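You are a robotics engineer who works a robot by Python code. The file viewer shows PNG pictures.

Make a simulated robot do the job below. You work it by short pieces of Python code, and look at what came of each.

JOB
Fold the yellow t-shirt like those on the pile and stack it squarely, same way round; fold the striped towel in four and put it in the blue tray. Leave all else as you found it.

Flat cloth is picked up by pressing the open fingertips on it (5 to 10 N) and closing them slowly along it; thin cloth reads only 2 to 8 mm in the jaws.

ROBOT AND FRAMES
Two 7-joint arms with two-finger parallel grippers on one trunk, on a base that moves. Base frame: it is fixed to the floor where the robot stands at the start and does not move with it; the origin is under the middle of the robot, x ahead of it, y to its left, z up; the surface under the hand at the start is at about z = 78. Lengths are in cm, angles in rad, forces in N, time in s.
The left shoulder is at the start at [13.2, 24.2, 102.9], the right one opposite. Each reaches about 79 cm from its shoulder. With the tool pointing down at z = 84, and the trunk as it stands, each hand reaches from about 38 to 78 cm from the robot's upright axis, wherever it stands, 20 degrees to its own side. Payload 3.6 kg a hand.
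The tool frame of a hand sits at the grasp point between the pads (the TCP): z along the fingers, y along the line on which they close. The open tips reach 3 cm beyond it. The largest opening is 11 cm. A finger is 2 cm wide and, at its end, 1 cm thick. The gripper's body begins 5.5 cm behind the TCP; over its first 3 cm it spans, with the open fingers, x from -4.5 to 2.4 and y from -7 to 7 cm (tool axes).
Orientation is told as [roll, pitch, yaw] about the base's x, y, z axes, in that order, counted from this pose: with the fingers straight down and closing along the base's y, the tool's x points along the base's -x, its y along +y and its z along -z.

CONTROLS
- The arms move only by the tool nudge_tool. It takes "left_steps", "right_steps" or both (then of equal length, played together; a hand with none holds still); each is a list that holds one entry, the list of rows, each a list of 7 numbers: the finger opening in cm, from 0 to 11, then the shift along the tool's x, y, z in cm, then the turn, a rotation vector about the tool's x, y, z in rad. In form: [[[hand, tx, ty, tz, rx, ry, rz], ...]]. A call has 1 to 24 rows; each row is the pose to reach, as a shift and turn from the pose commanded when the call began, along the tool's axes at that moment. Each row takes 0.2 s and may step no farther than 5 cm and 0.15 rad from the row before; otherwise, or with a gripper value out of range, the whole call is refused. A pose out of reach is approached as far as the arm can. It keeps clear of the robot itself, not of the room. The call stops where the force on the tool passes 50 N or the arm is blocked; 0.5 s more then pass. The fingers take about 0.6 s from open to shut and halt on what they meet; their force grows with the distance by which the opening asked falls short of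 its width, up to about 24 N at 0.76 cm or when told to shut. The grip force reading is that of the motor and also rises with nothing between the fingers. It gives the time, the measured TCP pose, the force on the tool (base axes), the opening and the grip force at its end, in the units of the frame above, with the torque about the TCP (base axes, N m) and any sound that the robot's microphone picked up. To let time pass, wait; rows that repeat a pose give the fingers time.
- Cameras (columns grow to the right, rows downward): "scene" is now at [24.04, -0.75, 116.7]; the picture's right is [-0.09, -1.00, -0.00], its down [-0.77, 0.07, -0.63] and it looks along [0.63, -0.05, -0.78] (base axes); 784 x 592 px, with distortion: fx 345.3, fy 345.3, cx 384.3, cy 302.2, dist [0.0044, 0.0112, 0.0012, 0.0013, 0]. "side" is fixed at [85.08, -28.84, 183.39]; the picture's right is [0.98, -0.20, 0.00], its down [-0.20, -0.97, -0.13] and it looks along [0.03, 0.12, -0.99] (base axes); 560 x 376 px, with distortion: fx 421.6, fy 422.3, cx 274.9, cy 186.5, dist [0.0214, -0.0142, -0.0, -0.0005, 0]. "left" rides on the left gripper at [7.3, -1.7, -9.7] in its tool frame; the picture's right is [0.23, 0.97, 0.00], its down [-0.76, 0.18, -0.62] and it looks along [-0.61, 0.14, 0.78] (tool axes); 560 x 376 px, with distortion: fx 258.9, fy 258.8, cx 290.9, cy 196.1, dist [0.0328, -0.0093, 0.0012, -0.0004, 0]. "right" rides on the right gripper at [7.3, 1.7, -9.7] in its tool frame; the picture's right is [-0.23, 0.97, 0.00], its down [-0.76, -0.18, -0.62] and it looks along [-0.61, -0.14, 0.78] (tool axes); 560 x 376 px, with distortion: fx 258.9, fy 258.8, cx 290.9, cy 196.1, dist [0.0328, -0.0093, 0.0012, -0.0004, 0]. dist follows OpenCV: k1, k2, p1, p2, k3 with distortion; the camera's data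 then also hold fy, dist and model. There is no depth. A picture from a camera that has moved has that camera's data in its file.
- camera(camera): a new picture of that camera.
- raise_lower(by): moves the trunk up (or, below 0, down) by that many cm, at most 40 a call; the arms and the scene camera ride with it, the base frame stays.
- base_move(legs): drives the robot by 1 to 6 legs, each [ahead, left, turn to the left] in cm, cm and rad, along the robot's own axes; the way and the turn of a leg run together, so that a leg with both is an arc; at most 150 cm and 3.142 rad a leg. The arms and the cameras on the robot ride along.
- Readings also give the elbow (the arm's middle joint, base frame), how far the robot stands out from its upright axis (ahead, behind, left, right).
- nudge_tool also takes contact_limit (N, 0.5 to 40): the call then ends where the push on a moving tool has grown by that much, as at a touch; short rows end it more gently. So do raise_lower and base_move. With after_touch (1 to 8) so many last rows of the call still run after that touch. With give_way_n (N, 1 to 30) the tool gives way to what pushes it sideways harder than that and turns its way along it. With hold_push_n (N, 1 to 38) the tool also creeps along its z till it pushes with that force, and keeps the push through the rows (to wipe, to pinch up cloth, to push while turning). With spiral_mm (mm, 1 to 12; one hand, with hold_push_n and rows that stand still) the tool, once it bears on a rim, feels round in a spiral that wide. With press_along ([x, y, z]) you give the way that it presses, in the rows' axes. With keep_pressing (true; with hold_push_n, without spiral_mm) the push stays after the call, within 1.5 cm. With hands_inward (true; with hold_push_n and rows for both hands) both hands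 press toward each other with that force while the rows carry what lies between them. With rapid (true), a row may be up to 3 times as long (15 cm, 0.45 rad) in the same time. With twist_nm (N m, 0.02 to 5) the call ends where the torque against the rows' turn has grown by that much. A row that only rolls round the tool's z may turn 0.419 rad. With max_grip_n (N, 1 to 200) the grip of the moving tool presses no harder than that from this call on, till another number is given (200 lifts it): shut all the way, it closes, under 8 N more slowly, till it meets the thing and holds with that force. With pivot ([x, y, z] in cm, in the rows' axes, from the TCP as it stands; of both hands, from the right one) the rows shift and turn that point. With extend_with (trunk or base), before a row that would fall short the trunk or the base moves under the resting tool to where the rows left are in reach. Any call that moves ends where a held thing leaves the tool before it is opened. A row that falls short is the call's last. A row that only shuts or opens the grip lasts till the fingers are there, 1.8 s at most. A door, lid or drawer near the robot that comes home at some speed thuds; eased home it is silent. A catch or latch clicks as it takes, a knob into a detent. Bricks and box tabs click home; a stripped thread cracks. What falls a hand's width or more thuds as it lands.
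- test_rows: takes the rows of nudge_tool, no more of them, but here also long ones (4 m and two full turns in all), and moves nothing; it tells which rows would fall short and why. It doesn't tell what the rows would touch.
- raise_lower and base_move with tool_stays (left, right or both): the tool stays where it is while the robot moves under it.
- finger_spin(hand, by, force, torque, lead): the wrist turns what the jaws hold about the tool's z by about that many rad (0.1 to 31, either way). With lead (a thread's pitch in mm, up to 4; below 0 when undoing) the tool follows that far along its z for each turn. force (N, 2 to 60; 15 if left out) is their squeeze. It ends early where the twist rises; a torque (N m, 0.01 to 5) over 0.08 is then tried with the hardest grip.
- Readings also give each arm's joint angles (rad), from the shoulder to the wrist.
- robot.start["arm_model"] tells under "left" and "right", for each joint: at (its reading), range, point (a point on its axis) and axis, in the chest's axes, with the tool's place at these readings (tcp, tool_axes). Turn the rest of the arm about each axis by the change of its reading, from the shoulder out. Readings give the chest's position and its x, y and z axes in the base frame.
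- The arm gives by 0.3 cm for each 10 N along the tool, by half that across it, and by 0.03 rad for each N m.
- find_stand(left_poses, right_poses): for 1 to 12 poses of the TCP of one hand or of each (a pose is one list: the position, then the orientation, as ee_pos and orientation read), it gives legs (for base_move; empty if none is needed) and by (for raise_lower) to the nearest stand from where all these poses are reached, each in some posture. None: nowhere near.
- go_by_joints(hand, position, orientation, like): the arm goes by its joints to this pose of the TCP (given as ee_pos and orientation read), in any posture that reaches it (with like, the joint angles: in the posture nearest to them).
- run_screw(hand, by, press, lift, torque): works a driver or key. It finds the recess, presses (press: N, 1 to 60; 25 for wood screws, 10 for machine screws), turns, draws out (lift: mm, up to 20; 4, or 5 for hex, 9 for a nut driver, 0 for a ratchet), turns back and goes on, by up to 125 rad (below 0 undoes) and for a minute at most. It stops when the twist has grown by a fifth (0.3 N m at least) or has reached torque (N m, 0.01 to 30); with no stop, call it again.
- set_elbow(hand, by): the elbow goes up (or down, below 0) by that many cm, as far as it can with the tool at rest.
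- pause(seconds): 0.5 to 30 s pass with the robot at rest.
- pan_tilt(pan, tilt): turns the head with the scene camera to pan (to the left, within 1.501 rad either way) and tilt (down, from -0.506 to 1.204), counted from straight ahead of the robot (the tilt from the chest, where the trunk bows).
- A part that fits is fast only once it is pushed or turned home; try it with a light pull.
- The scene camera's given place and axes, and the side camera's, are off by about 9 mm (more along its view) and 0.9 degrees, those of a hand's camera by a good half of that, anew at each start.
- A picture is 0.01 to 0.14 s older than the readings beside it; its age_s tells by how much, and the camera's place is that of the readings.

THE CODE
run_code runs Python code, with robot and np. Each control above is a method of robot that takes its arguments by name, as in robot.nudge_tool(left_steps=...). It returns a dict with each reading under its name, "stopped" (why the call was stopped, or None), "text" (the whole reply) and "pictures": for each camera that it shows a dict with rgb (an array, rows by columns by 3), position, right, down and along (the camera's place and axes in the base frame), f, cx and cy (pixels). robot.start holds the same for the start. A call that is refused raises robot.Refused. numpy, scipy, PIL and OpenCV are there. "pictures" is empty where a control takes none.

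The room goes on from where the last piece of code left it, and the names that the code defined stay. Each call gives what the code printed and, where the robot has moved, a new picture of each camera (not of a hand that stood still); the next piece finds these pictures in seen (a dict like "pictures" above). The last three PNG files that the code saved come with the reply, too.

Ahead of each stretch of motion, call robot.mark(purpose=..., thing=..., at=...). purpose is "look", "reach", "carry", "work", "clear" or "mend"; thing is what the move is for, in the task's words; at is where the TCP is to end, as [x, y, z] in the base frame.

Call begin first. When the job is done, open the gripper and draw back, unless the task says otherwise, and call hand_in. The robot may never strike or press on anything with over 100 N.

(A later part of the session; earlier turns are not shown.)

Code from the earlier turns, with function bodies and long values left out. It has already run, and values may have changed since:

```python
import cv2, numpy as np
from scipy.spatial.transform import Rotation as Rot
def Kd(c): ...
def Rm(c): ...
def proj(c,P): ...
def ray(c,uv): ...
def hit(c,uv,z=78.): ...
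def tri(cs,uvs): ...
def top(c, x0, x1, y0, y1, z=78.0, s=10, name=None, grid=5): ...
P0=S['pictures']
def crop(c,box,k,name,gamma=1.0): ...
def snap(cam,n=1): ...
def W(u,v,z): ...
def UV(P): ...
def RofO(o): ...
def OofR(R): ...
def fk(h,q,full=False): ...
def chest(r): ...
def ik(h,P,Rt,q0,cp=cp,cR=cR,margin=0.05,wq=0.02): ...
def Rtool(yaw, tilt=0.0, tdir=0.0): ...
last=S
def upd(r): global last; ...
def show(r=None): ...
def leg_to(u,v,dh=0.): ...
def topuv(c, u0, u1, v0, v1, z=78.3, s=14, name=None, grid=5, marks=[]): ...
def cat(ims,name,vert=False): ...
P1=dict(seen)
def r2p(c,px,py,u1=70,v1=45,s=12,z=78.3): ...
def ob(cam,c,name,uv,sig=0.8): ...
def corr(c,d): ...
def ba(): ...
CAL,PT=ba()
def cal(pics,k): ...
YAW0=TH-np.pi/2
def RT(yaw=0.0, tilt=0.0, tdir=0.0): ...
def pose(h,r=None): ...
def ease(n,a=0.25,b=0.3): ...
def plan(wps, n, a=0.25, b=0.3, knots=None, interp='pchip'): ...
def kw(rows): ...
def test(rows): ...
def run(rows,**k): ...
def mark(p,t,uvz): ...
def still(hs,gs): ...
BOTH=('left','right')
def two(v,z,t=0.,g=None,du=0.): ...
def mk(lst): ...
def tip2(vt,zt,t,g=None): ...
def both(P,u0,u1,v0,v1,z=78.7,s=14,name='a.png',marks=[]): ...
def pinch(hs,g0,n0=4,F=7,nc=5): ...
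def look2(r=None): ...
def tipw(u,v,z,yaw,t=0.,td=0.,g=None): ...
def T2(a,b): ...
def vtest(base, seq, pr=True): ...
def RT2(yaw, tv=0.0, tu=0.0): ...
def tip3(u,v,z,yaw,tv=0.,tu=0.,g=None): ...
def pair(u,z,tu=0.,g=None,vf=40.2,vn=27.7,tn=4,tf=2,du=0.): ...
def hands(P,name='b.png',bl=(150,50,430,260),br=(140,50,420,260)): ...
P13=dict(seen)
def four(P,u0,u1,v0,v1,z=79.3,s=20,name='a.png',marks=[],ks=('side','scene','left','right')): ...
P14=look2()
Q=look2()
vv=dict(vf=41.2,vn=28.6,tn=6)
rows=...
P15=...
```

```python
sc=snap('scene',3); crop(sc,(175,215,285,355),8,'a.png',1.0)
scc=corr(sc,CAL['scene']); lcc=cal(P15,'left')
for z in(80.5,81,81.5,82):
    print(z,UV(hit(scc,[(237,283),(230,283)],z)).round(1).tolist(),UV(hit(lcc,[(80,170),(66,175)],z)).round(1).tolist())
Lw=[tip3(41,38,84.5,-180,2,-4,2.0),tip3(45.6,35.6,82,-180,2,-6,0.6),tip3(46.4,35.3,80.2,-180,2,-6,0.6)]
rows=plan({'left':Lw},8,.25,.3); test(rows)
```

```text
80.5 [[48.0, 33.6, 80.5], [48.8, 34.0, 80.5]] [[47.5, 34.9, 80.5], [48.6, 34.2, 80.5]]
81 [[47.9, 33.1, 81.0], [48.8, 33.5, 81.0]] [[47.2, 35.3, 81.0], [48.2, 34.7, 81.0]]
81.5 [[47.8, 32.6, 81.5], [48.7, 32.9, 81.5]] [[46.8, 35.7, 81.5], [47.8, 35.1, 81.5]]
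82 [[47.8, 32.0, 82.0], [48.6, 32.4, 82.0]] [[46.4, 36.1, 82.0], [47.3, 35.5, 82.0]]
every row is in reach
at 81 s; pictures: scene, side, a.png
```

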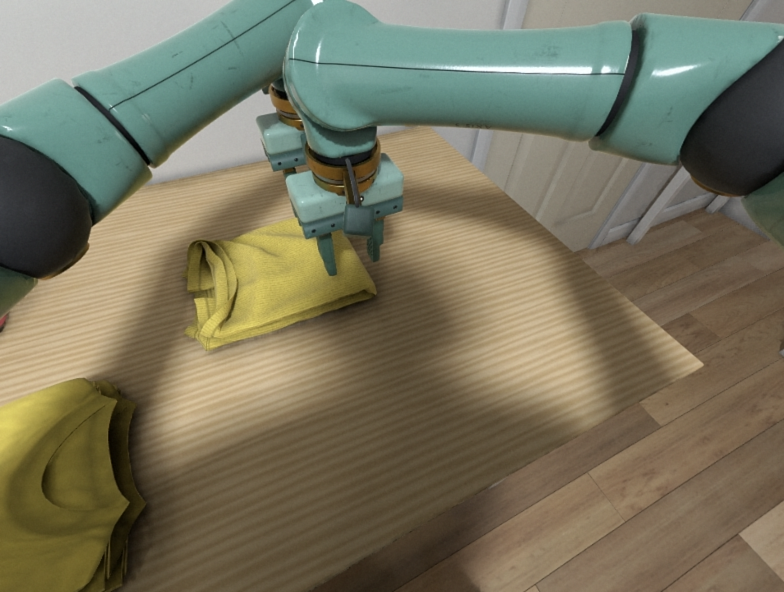

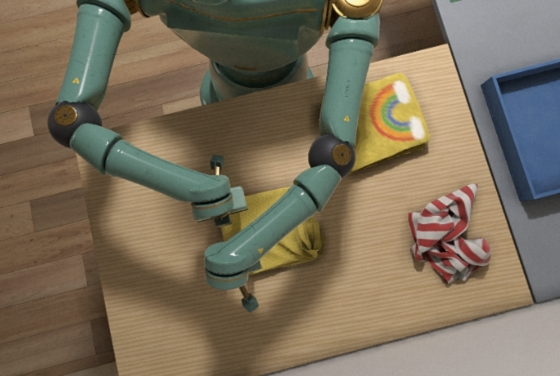

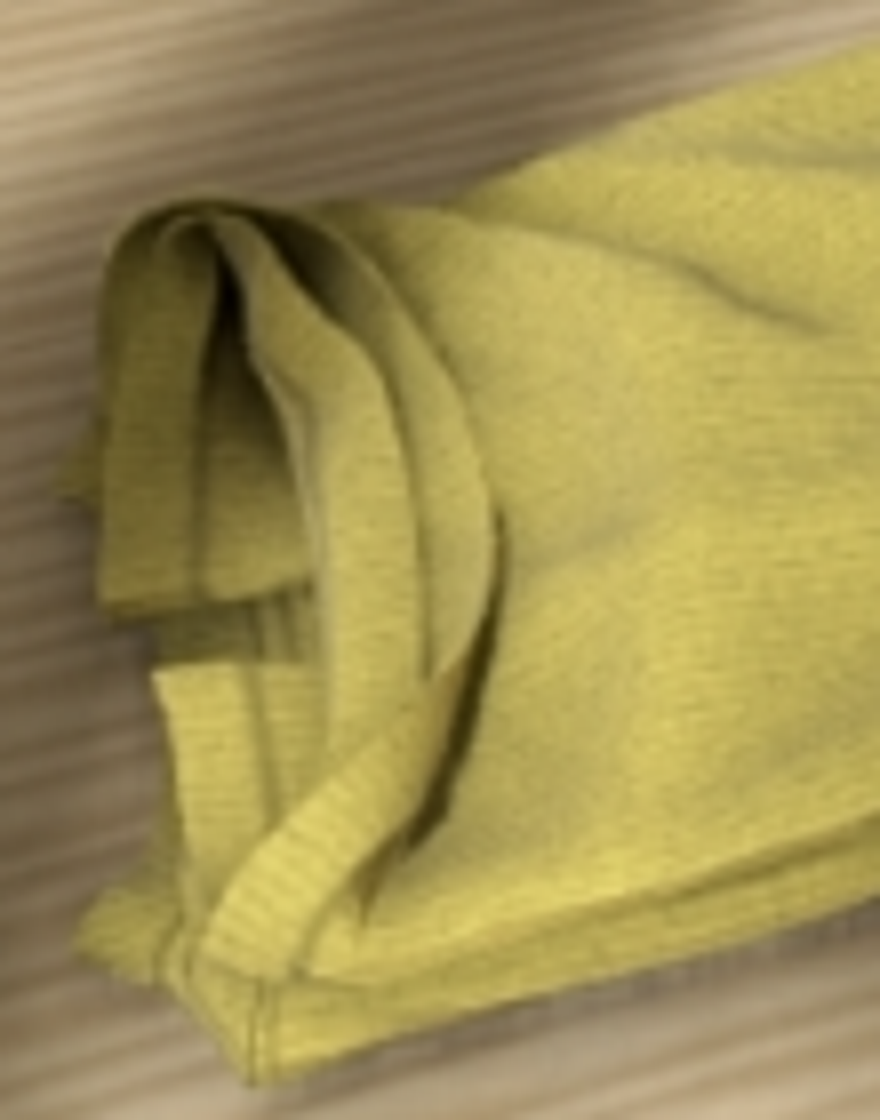

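```python
Lw=[tip3(40.5,38,84.0,-180,2,-4,2.0),tip3(44.6,35.4,81.2,-180,2,-6,0.6),tip3(46.2,35.1,80.15,-180,2,-6,0.6),tip3(50,35.2,80.1,-180,2,-6,0.6),tip3(54,35.3,80.3,-180,2,-6,0.6),tip3(55.5,35.8,82.5,-180,2,-4,0.6),tip3(53,37.5,86.5,-180,2,-2,2.0)]
rows=plan({'left':Lw},18,.15,.15,knots=[0,.18,.33,.43,.60,.77,.87,1])
if 'every' in test(rows):
    mark('mend','yellow t-shirt',Lw[4][0]); r=run(rows); show()
    P16=look2(); four(P16,22,62,20,48,z=80.5); crop(P16['scene'],(160,190,400,370),5,'b.png')
```

```text
every row is in reach
["left joints allow a turn about the tool's z of: [2.269, -4.712]"]
t 85.6 stopped: None
  left uvz [53.09 37.44 89.5 ] o [0.038, 0.028, 1.625] F [0.2, -0.2, -0.1] open 2.09 grip 0.0 q [1.773, 0.745, -1.225, 1.672, 2.306, -2.257, -1.075] elb [ 79.  26. 101.]
  right uvz [33.53 27.79 86.38] o [-0.009, -0.052, -1.515] F [0.0, 0.0, -0.4] open 4.83 grip 0.0 q [1.995, 0.152, -1.632, 1.452, 2.208, -1.833, 1.517] elb [ 12.   7. 106.]
  base uv [ 52.4 -25.2] hd -0.356 out [67.0, 31.0, 51.0, 32.0]
at 86 s; pictures: scene, left, side, a.png, b.png
```

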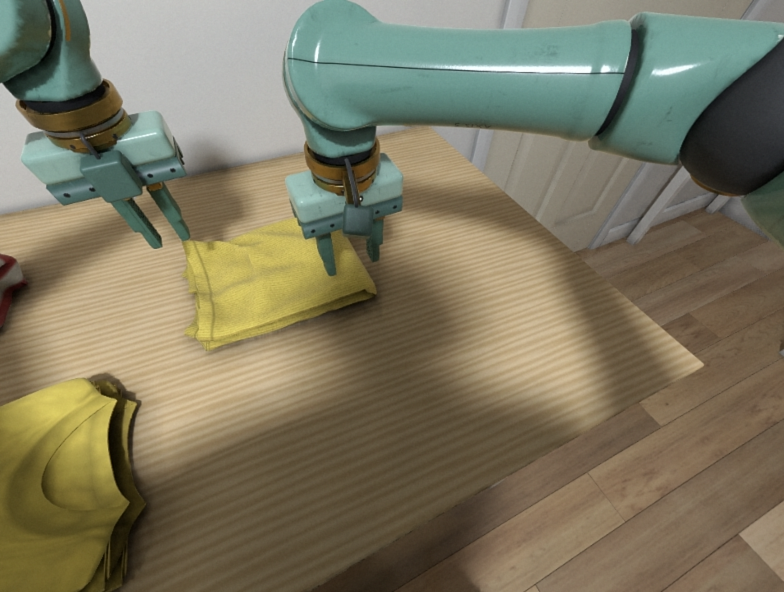

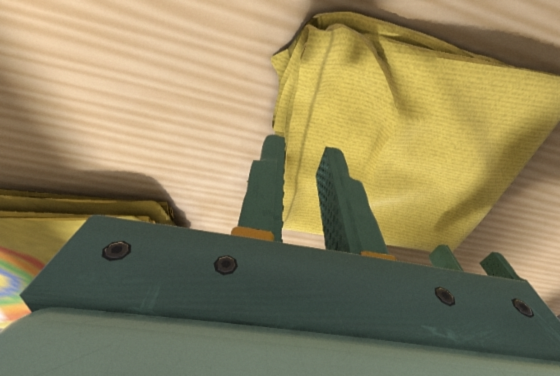

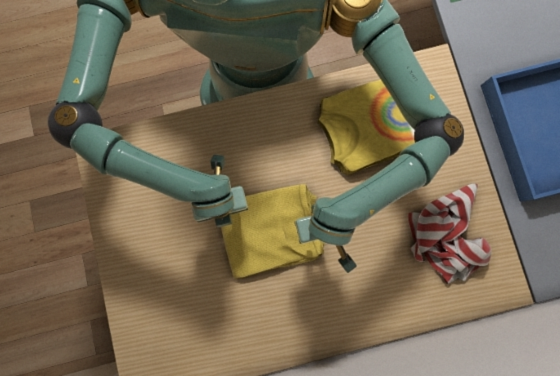

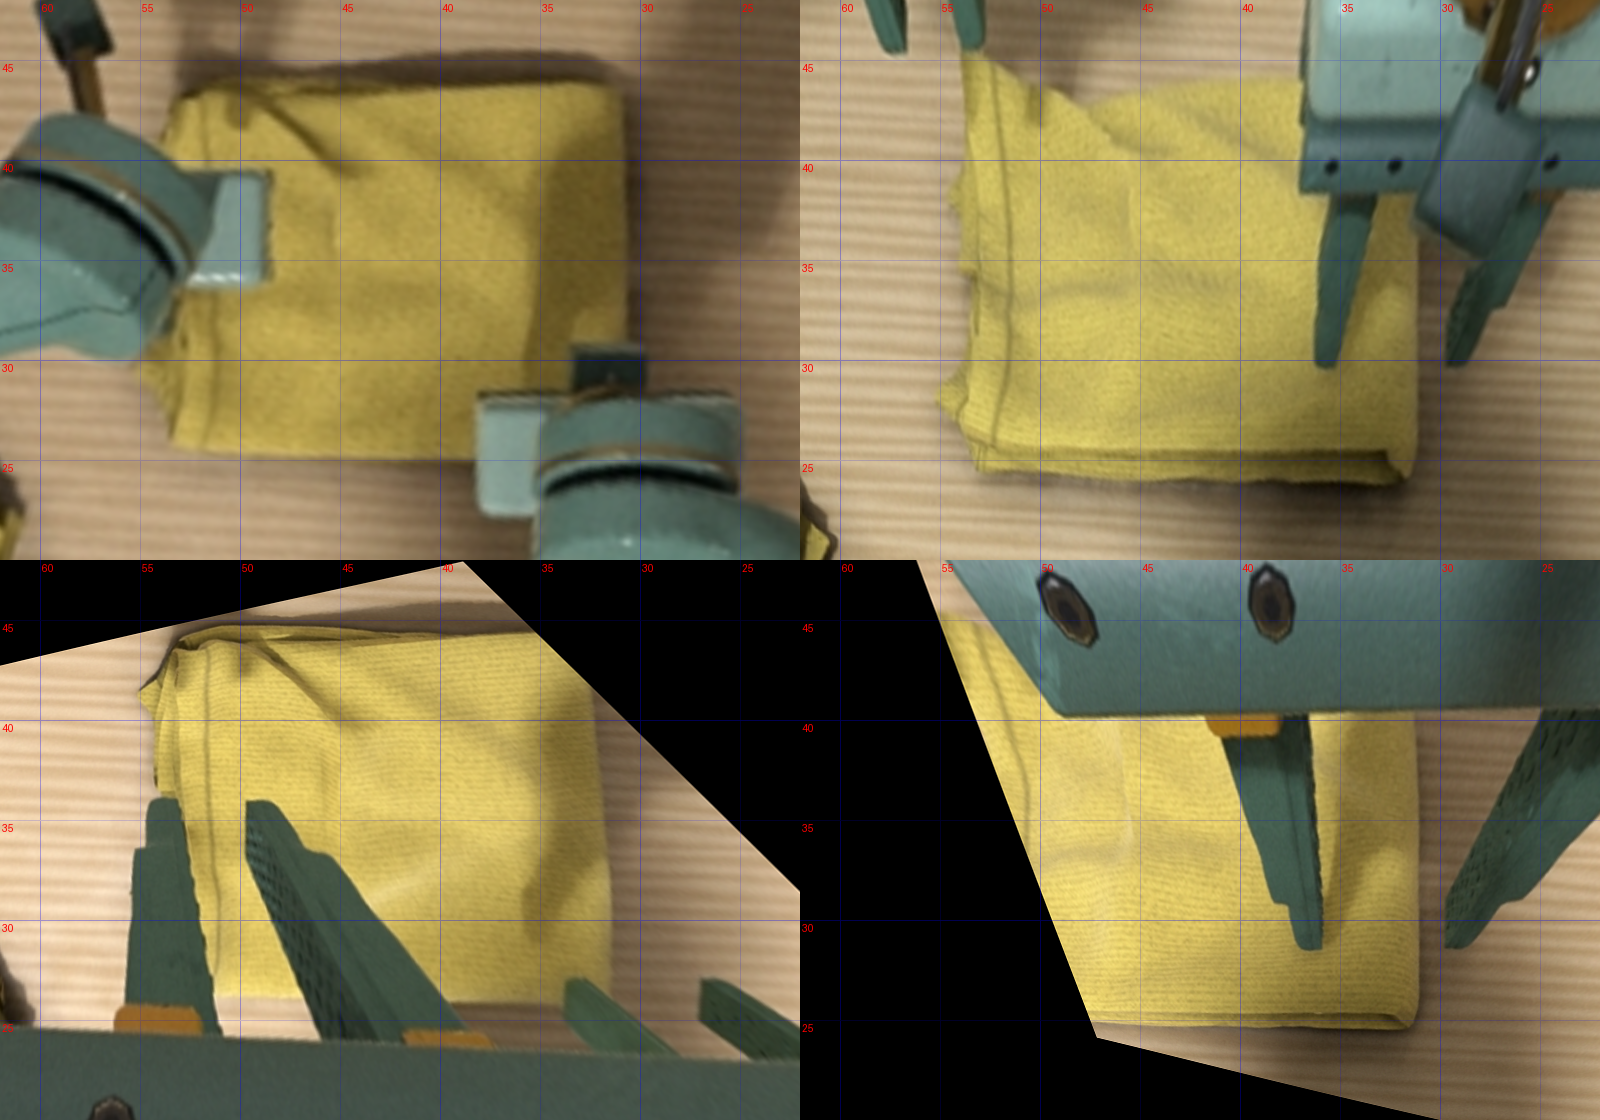

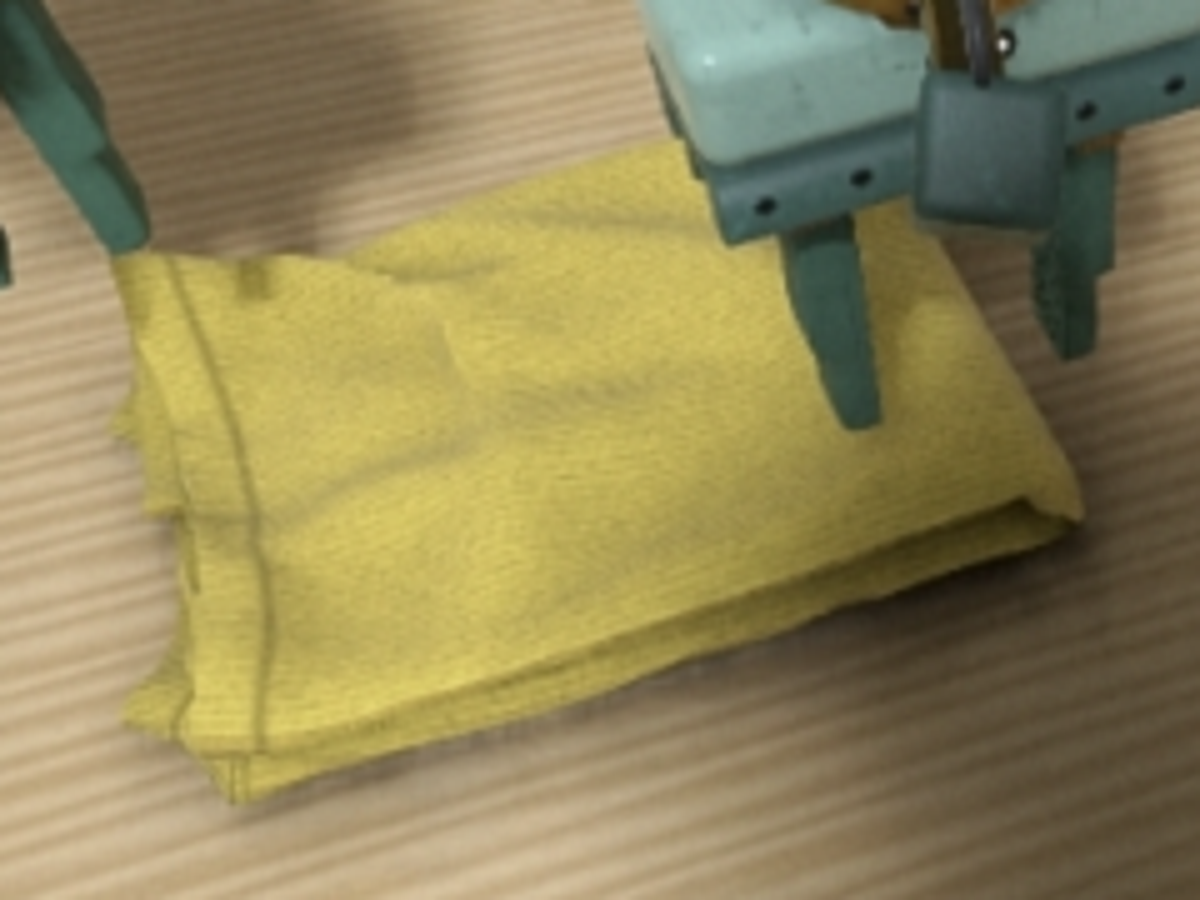

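```python
s0=cal(P0,'side'); c0=cal(P0,'scene')
print('leg',UV(hit(s0,[(354,9)],0.)).round(1),UV(hit(c0,[(204,267),(219,208),(15,224),(363,500)],0.)).round(1))
# pile height from collar tips
def tri2(lst):
    P,e=tri([c for c,_ in lst],[p for _,p in lst]); return UV(P)[0].round(2),np.round(e,2)
c1=cal(P1,'scene'); c13=cal(P13,'scene')
nearS=(305+120/9-.45,60+545/9-.45); farS=(305+265/9-.45,60+893/9-.45)
print(tri2([(s0,nearS),(c1,(541/6-.42,255+718/6-.42))]),tri2([(s0,farS),(c1,(711/6-.42,255+259/6-.42))]))
sd=corr(snap('side',3),CAL['side'])
cat([topuv(s0,55,92,0,32,z=81.9,s=24,grid=1),topuv(c13,55,92,0,32,z=81.9,s=24,grid=1)],'a.png')
topuv(s0,65,125,-5,70,z=78.2,s=14,name='b.png');
```

```text
leg [[103.7 -57.6   0. ]] [[ 104.5  -59.4    0. ]
 [ 148.7  -59.6    0. ]
 [ 146.4 -156.7   -0. ]
 [   1.6    4.1    0. ]]
(array([60.53, 11.02, 81.34]), array([0.12, 0.12])) (array([61.79, 21.56, 81.43]), array([0.04, 0.04]))
at 86 s; pictures: a.png, b.png
```

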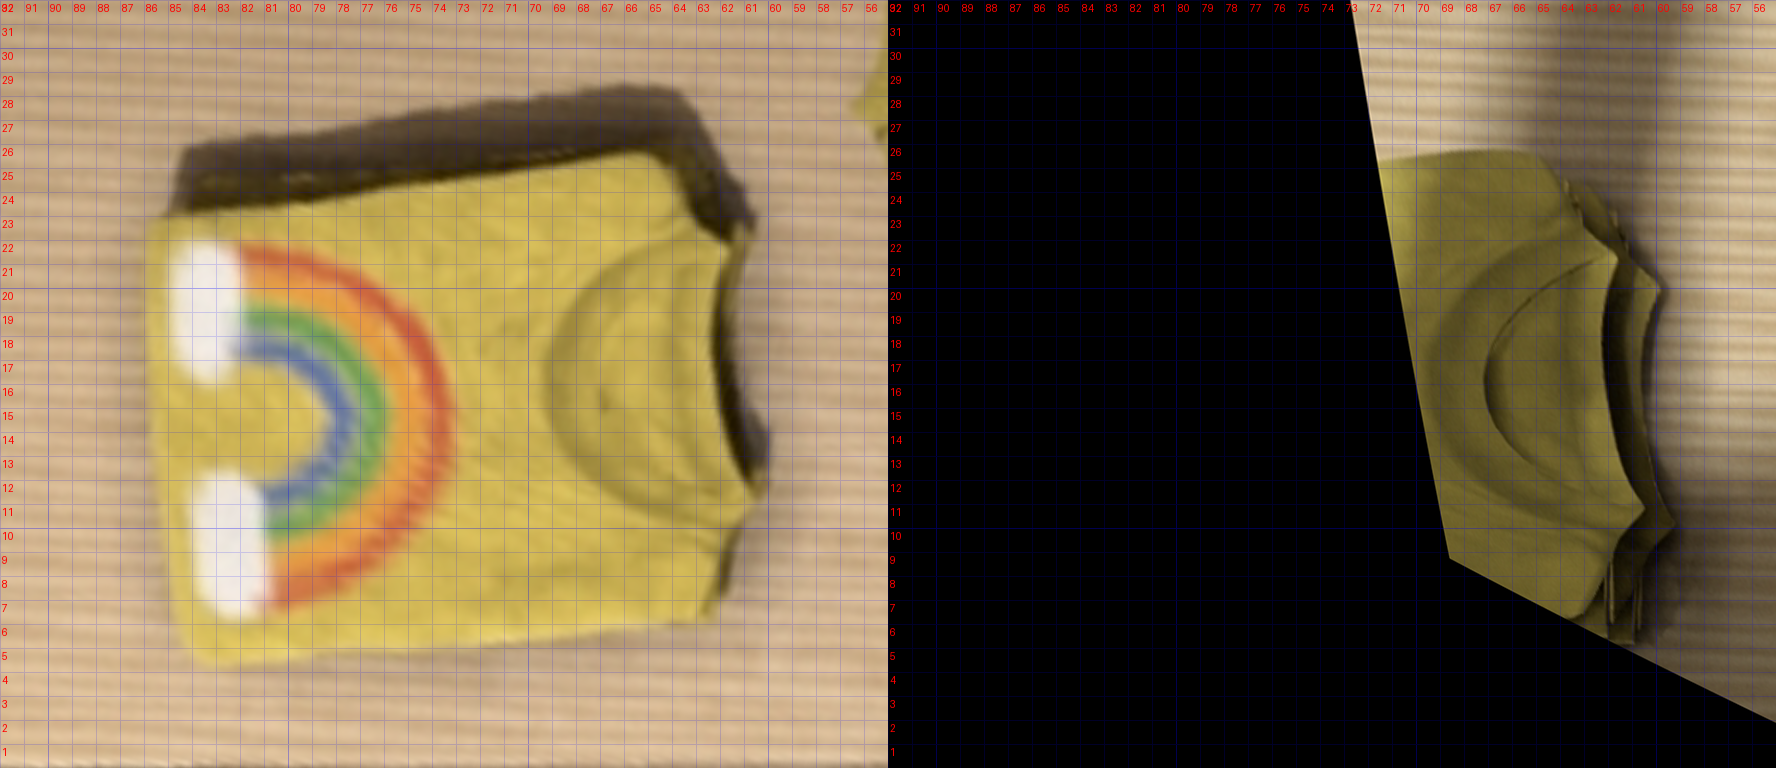

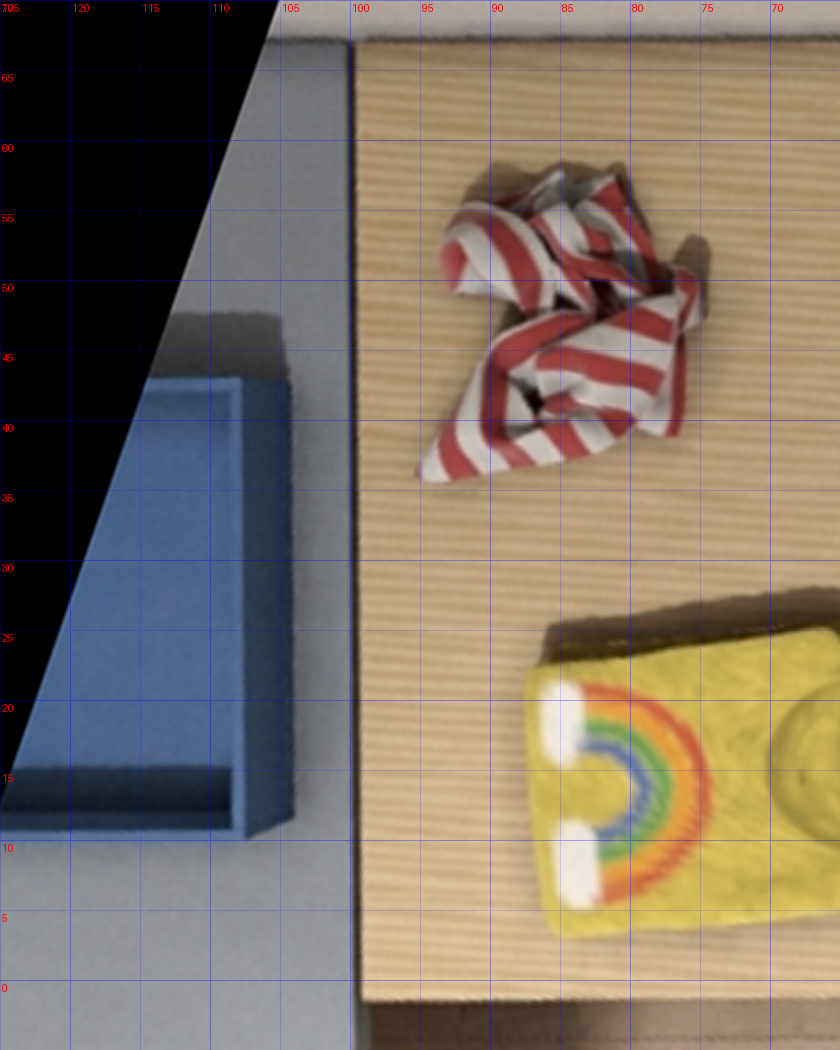

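```python
PA=np.radians(-5.9); PD=np.array([np.cos(PA),np.sin(PA)]); PN=np.array([-np.sin(PA),np.cos(PA)]); PC=np.array([61.15,16.3])
def ppair(s,z,tu=0.,g=None,off=0.,half=6.35,tn=3,tf=2,ang=5.9):
    c=PC+s*PD+off*PN; out=[]
    n=np.array([np.sin(np.radians(ang)),np.cos(np.radians(ang))])
    for sg,yaw,tv in((1,-180,tf),(-1,0,tn)):
        p=c+sg*half*n; R=Rot.from_euler('z',np.radians(ang)).as_matrix()@RT2(yaw,tv,tu)
        P=W(p[0],p[1],z)-3*R[:,2]; out.append((tuple(UV(P)[0]),R,g))
    return tuple(out)
for b in[(74,-33,-10),(74,-35,-14),(72,-33,-6),(75,-36,-8)]:
    vtest(b,mk([ppair(-2,101.5,-15),ppair(4,96,-18),ppair(11,90,-20),ppair(17.9,84.7,-20),ppair(22,84.5,-8),ppair(26,84.7,3),ppair(26,90,5)]))
```

```text
(74, -33, -10) every row is in reach
(74, -35, -14) right hand would fall short: row 4, 5, 6, 7 (row 4: joint 2 at its end (1 is at the shoulder); short by 2.2 cm and 0.0 rad; no clear posture reaches the last pose from here; it does with the base 7.1 cm ahead and 7.1 to the left; it does with the tool turned by [0.192, -0.175, 0.035] rad about the base axes; with extend_with the robot looks for a place from which the rows are in reach)
(72, -33, -6) every row is in reach
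(75, -36, -8) every row is in reach
at 86 s; pictures: scene, side
```

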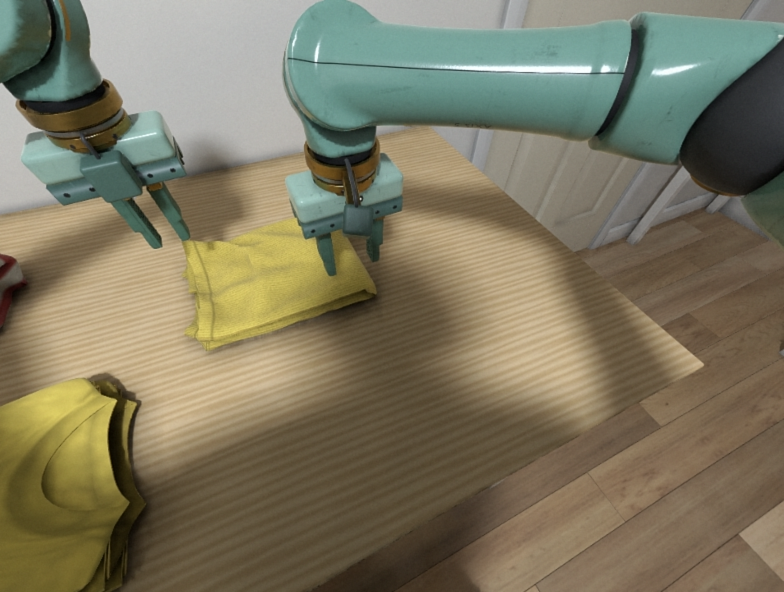

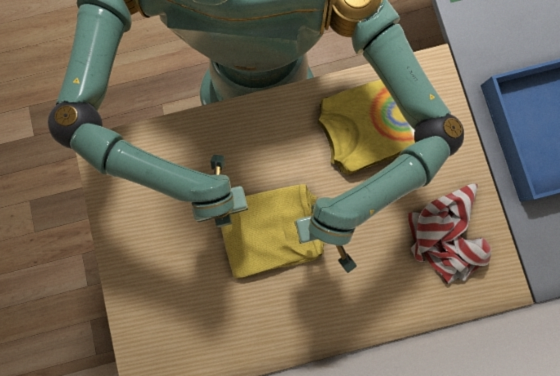

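```python
mark('reach','yellow t-shirt',(34.35,40.9,81.9))
a1,b1=pair(34.35,83.0,0,5.5,vf=40.9,vn=28.2,tn=2,tf=1); a2,b2=pair(34.35,79.6,0,5.5,vf=40.9,vn=28.2,tn=2,tf=1)
rows=plan({'left':[tip3(42,40,86,-180,2,0,4.5),a1,a2],'right':[tip3(33.9,28.1,83.2,0,2.5,0,5.2),b1,b2]},11,.2,.35)
if 'every' in test(rows):
    r=run(rows); show()
    r=pinch(BOTH,5.5,F=8); show()
    P17=look2(); hands(P17,'b.png',(120,30,440,270),(120,30,440,270))
```

```text
every row is in reach
["left joints allow a turn about the tool's z of: [1.571, -4.538]", "right joints allow a turn about the tool's z of: [2.094, -4.887]"]
t 88.4 stopped: None
  left uvz [34.38 40.83 82.62] o [0.0, 0.024, 1.621] F [-0.3, -0.3, 0.4] open 5.45 grip 0.1 q [1.73, 0.061, -1.232, 0.843, 1.916, -2.086, -1.353] elb [59. 25. 99.]
  right uvz [34.35 28.09 82.61] o [0.007, -0.038, -1.517] F [0.0, 0.3, 1.7] open 5.43 grip 0.0 q [1.918, 0.126, -1.648, 1.415, 2.133, -1.778, 1.485] elb [ 13.   8. 104.]
  base uv [ 52.4 -25.2] hd -0.356 out [77.0, 31.0, 31.0, 31.0]
["left joints allow a turn about the tool's z of: [1.571, -4.538]", "right joints allow a turn about the tool's z of: [2.094, -4.887]"]
t 92.5 stopped: None
  left uvz [34.23 40.75 81.65] o [0.0, 0.021, 1.625] F [0.2, 2.3, 7.9] open 0.85 grip 23.4 q [1.714, 0.051, -1.23, 0.819, 1.892, -2.063, -1.374] elb [58. 24. 98.]
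  right uvz [34.42 28.05 82.19] o [0.003, -0.039, -1.517] F [-0.8, -0.8, 9.1] open 0.85 grip 22.2 q [1.909, 0.12, -1.651, 1.408, 2.122, -1.773, 1.484] elb [ 13.   8. 103.]
  base uv [ 52.4 -25.2] hd -0.356 out [77.0, 31.0, 31.0, 31.0]
at 93 s; pictures: scene, right, left, side, b.png
```

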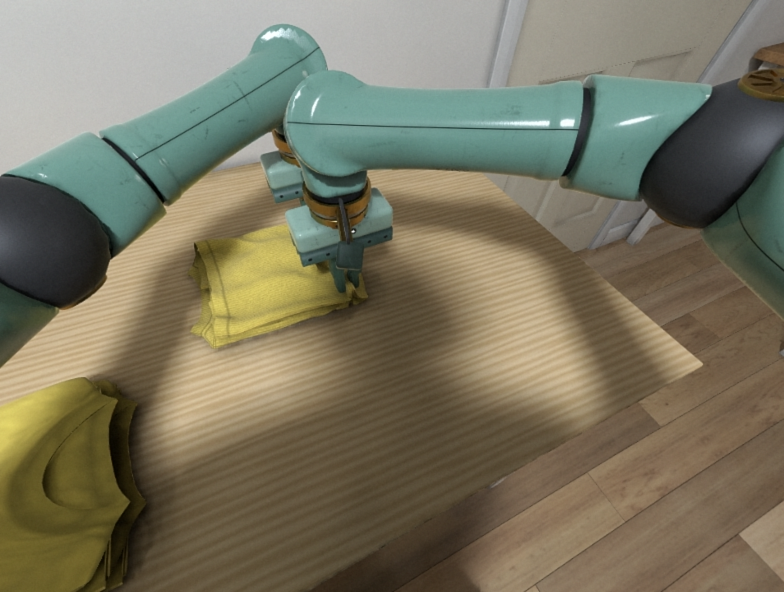

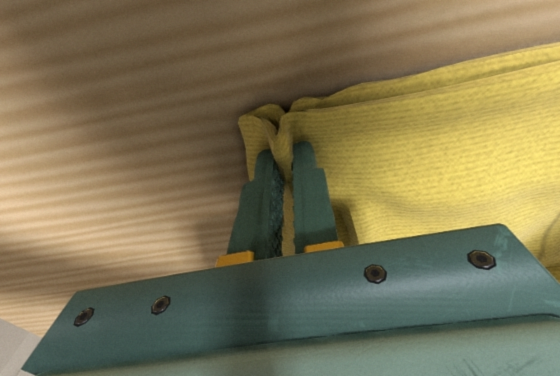

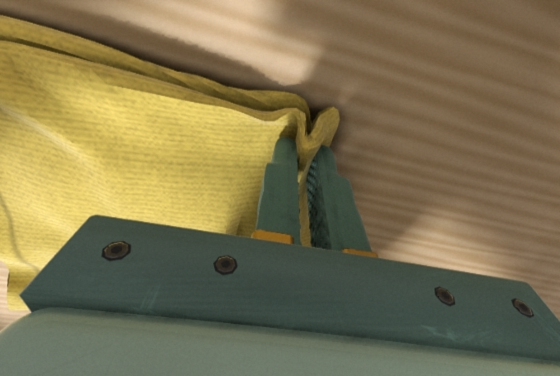

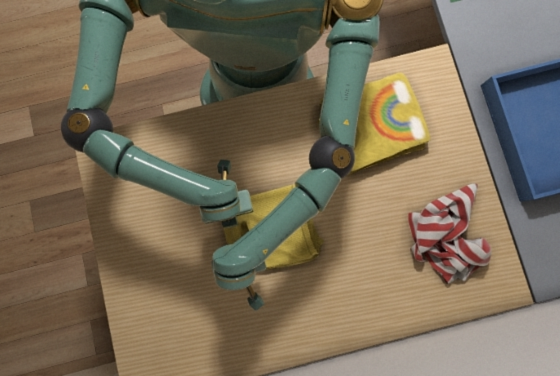

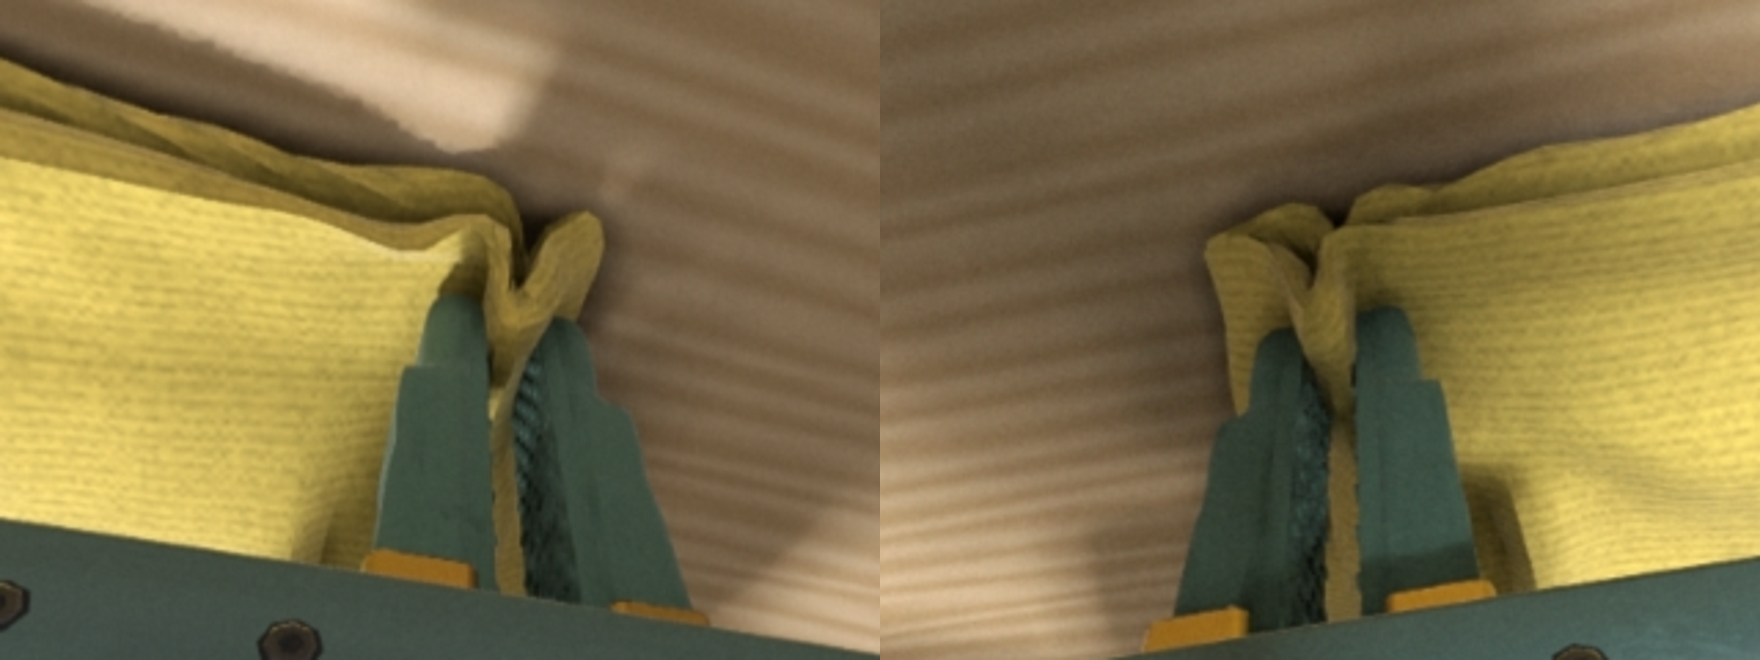

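```python
four(P17,22,62,20,48,z=80.0,name='c.png',ks=('side','scene'))
mark('carry','yellow t-shirt',(78.9,20.8,87.5))
a,b=pair(35.0,84.5,-3,None,vf=40.8,vn=28.1,tn=2,tf=1)
r=run(plan({'left':[a],'right':[b]},5,.35,.35)); show()
P18=look2(); hands(P18,'b.png',(120,30,440,270),(120,30,440,270)); crop(P18['scene'],(160,170,420,370),5,'a.png')
```

```text
["left joints allow a turn about the tool's z of: [1.745, -4.712]", "right joints allow a turn about the tool's z of: [2.094, -5.061]"]
t 94.2 stopped: None
  left uvz [35.33 40.86 87.13] o [0.054, 0.021, 1.628] F [-0.1, 0.4, -0.2] open 0.85 grip 24.2 q [1.782, 0.131, -1.192, 0.944, 2.019, -2.161, -1.271] elb [ 61.  25. 101.]
  right uvz [35.15 28.02 87.12] o [-0.052, -0.033, -1.513] F [0.3, -0.5, -0.7] open 0.76 grip 20.8 q [2.033, 0.075, -1.656, 1.386, 2.264, -1.876, 1.543] elb [ 14.   8. 107.]
  base uv [ 52.4 -25.2] hd -0.356 out [76.0, 31.0, 33.0, 30.0]
at 94 s; pictures: scene, right, left, side, c.png, b.png, a.png
```

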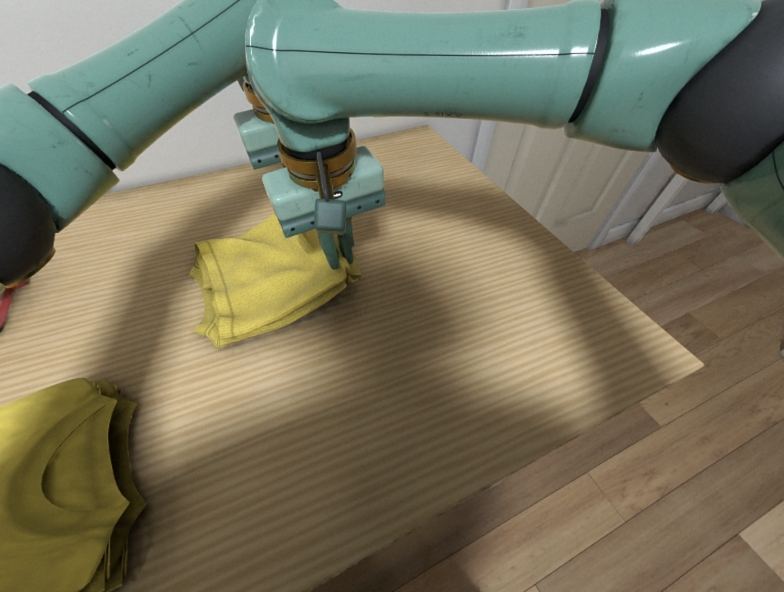

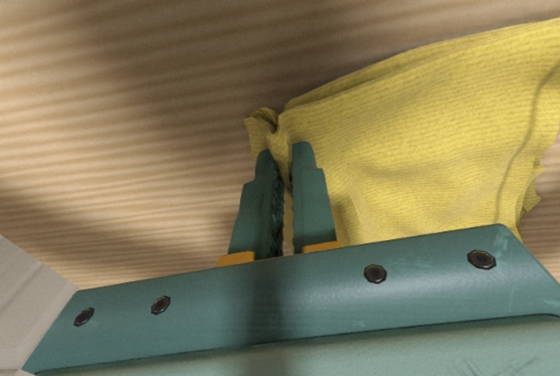

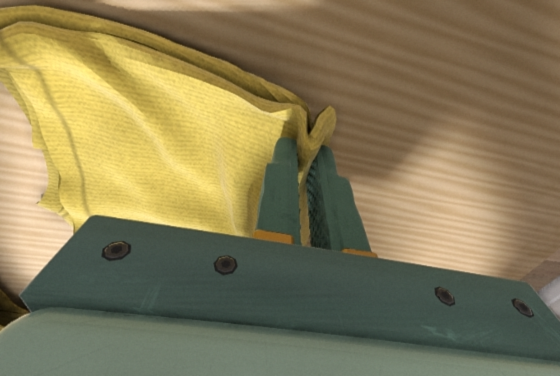

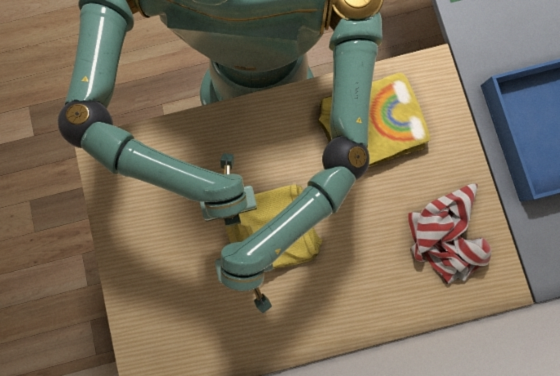

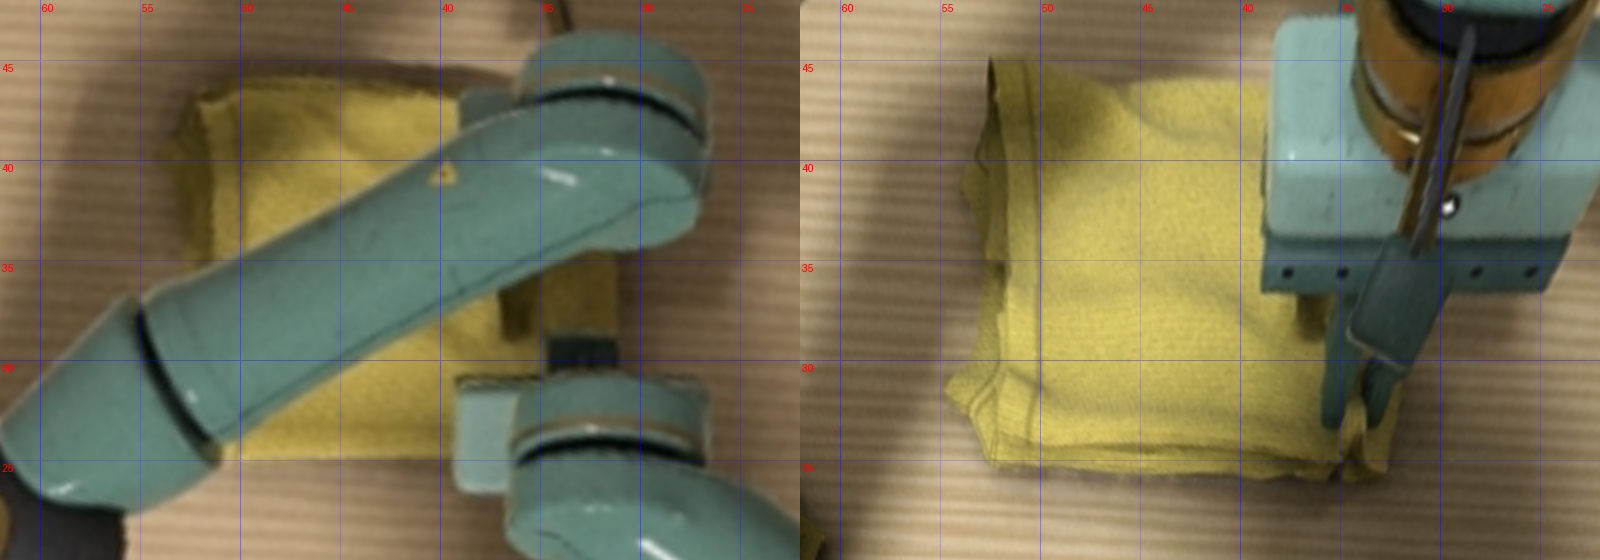

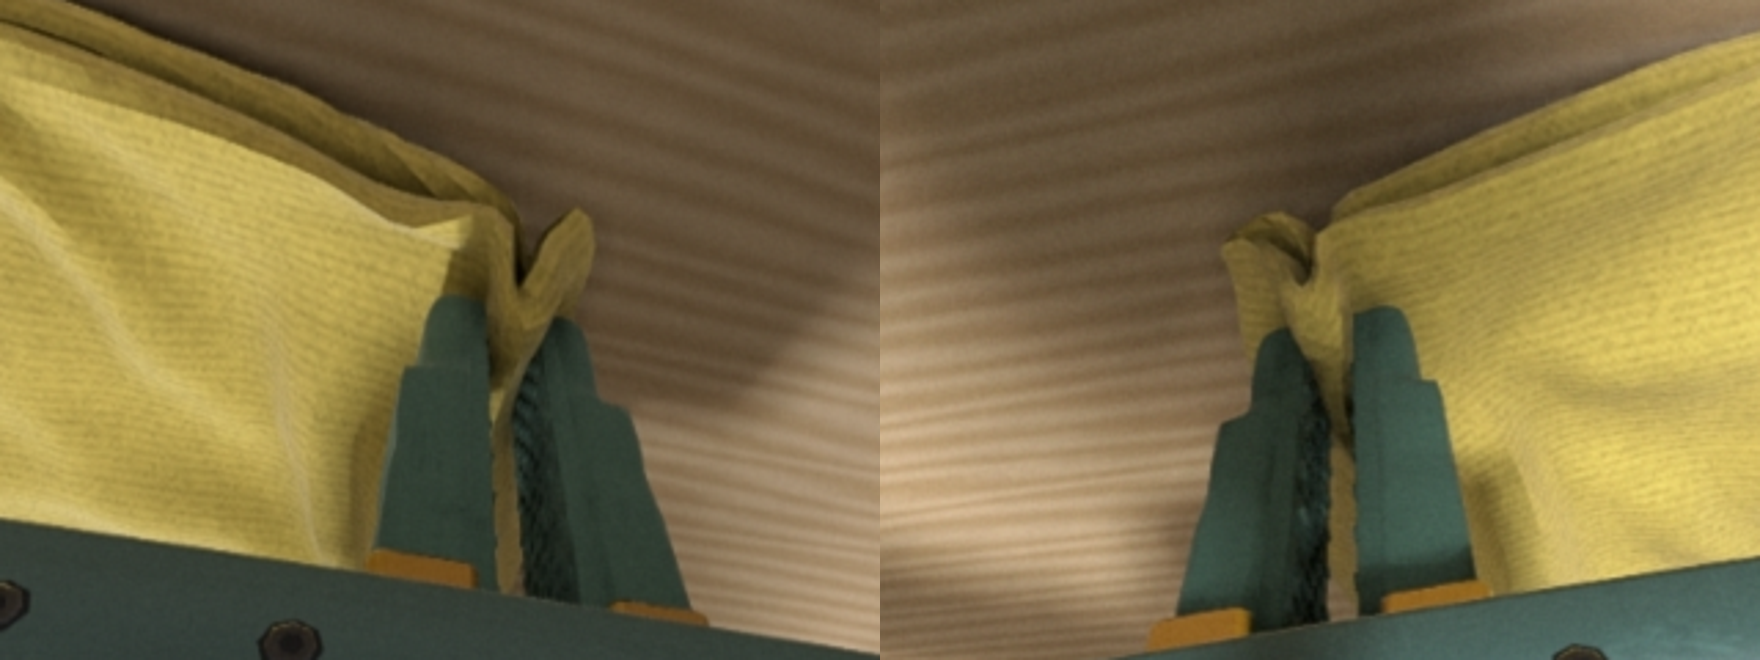

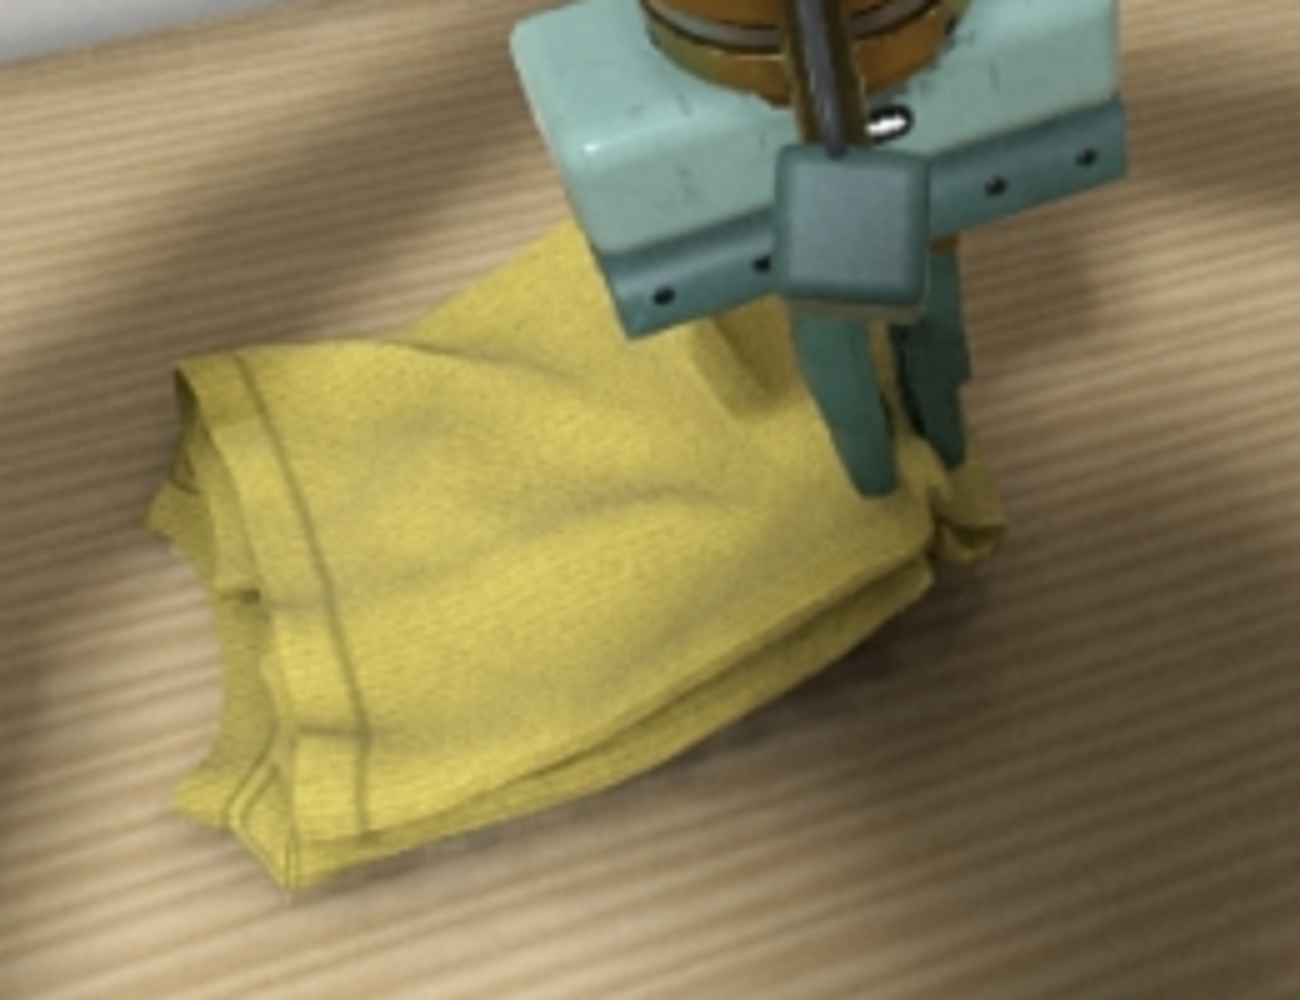

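```python
def baseuv():
    b=last['robot x, y, heading']; uv=UV(np.r_[b[:2],0])[0]; return uv[0],uv[1],np.degrees(b[2]-YAW0)
def before(base,w):
    # pose to take now so that after a drive to 'base' the hand stands at w
    x,y,a=last['robot x, y, heading']; b=W(base[0],base[1],0); Rz=Rot.from_euler('z',a-(YAW0+np.radians(base[2]))).as_matrix()
    p,R,g=w; return (tuple(UV(Rz@(W(*p)-b)+[x,y,0])[0]),Rz@R,g)
for B in[(73,-34,-9),(74,-34,-9),(73,-34,-7)]:
    vtest(B,mk([ppair(-1.5,103.3,-15),ppair(4,97,-17),ppair(12,90.5,-18),ppair(19.5,84.7,-18),ppair(23,84.5,-7),ppair(27,84.7,4),ppair(27,90,6)]))
    e=[before(B,w) for w in ppair(-1.5,103.3,-15)]; print(np.round(e[0][0],1),np.round(e[1][0],1))
    rows=plan(mk([pair(36,93,-7,None,vf=40.3,vn=27.6,tn=2,tf=1),pair(35,100,-11,None,vf=37,vn=24.3,tn=2,tf=1),tuple(e)]),14,.25,.3); test(rows)
```

```text
(73, -34, -9) right hand would fall short: row 1 (row 1: joint 5 at its end (1 is at the shoulder); short by 1.2 cm and 0.017 rad; the last pose is in reach with the trunk moved by 15.0 cm; with extend_with the robot looks for a place from which the rows are in reach)
[ 29.5  27.9 106.2] [ 30.7  15.2 106.2]
right hand would fall short: row 12, 13, 14 (row 12: joint 5 at its end (1 is at the shoulder); short by 1.2 cm and 0.017 rad; another posture of the arm reaches the last pose; with extend_with the robot looks for a place from which the rows are in reach)
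(74, -34, -9) right hand would fall short: row 1 (row 1: joint 5 at its end (1 is at the shoulder); short by 1.1 cm and 0.017 rad; the last pose is in reach with the trunk moved by 15.0 cm; with extend_with the robot looks for a place from which the rows are in reach)
[ 28.5  27.7 106.2] [ 29.7  15.  106.2]
right hand would fall short: row 12, 13, 14 (row 12: joint 5 at its end (1 is at the shoulder); short by 1.9 cm and 0.017 rad; another posture of the arm reaches the last pose; with extend_with the robot looks for a place from which the rows are in reach)
(73, -34, -7) right hand would fall short: row 1 (row 1: joint 5 at its end (1 is at the shoulder); short by 1.3 cm and 0.017 rad; the last pose is in reach with the trunk moved by -10.0 cm; with extend_with the robot looks for a place from which the rows are in reach)
[ 27.6  27.  106.2] [ 29.3  14.4 106.2]
right hand would fall short: row 11, 12, 13, 14 (row 11: joint 5 at its end (1 is at the shoulder); short by 0.6 cm and 0.017 rad; another posture of the arm reaches the last pose; with extend_with the robot looks for a place from which the rows are in reach)
at 94 s; pictures: scene, side
```

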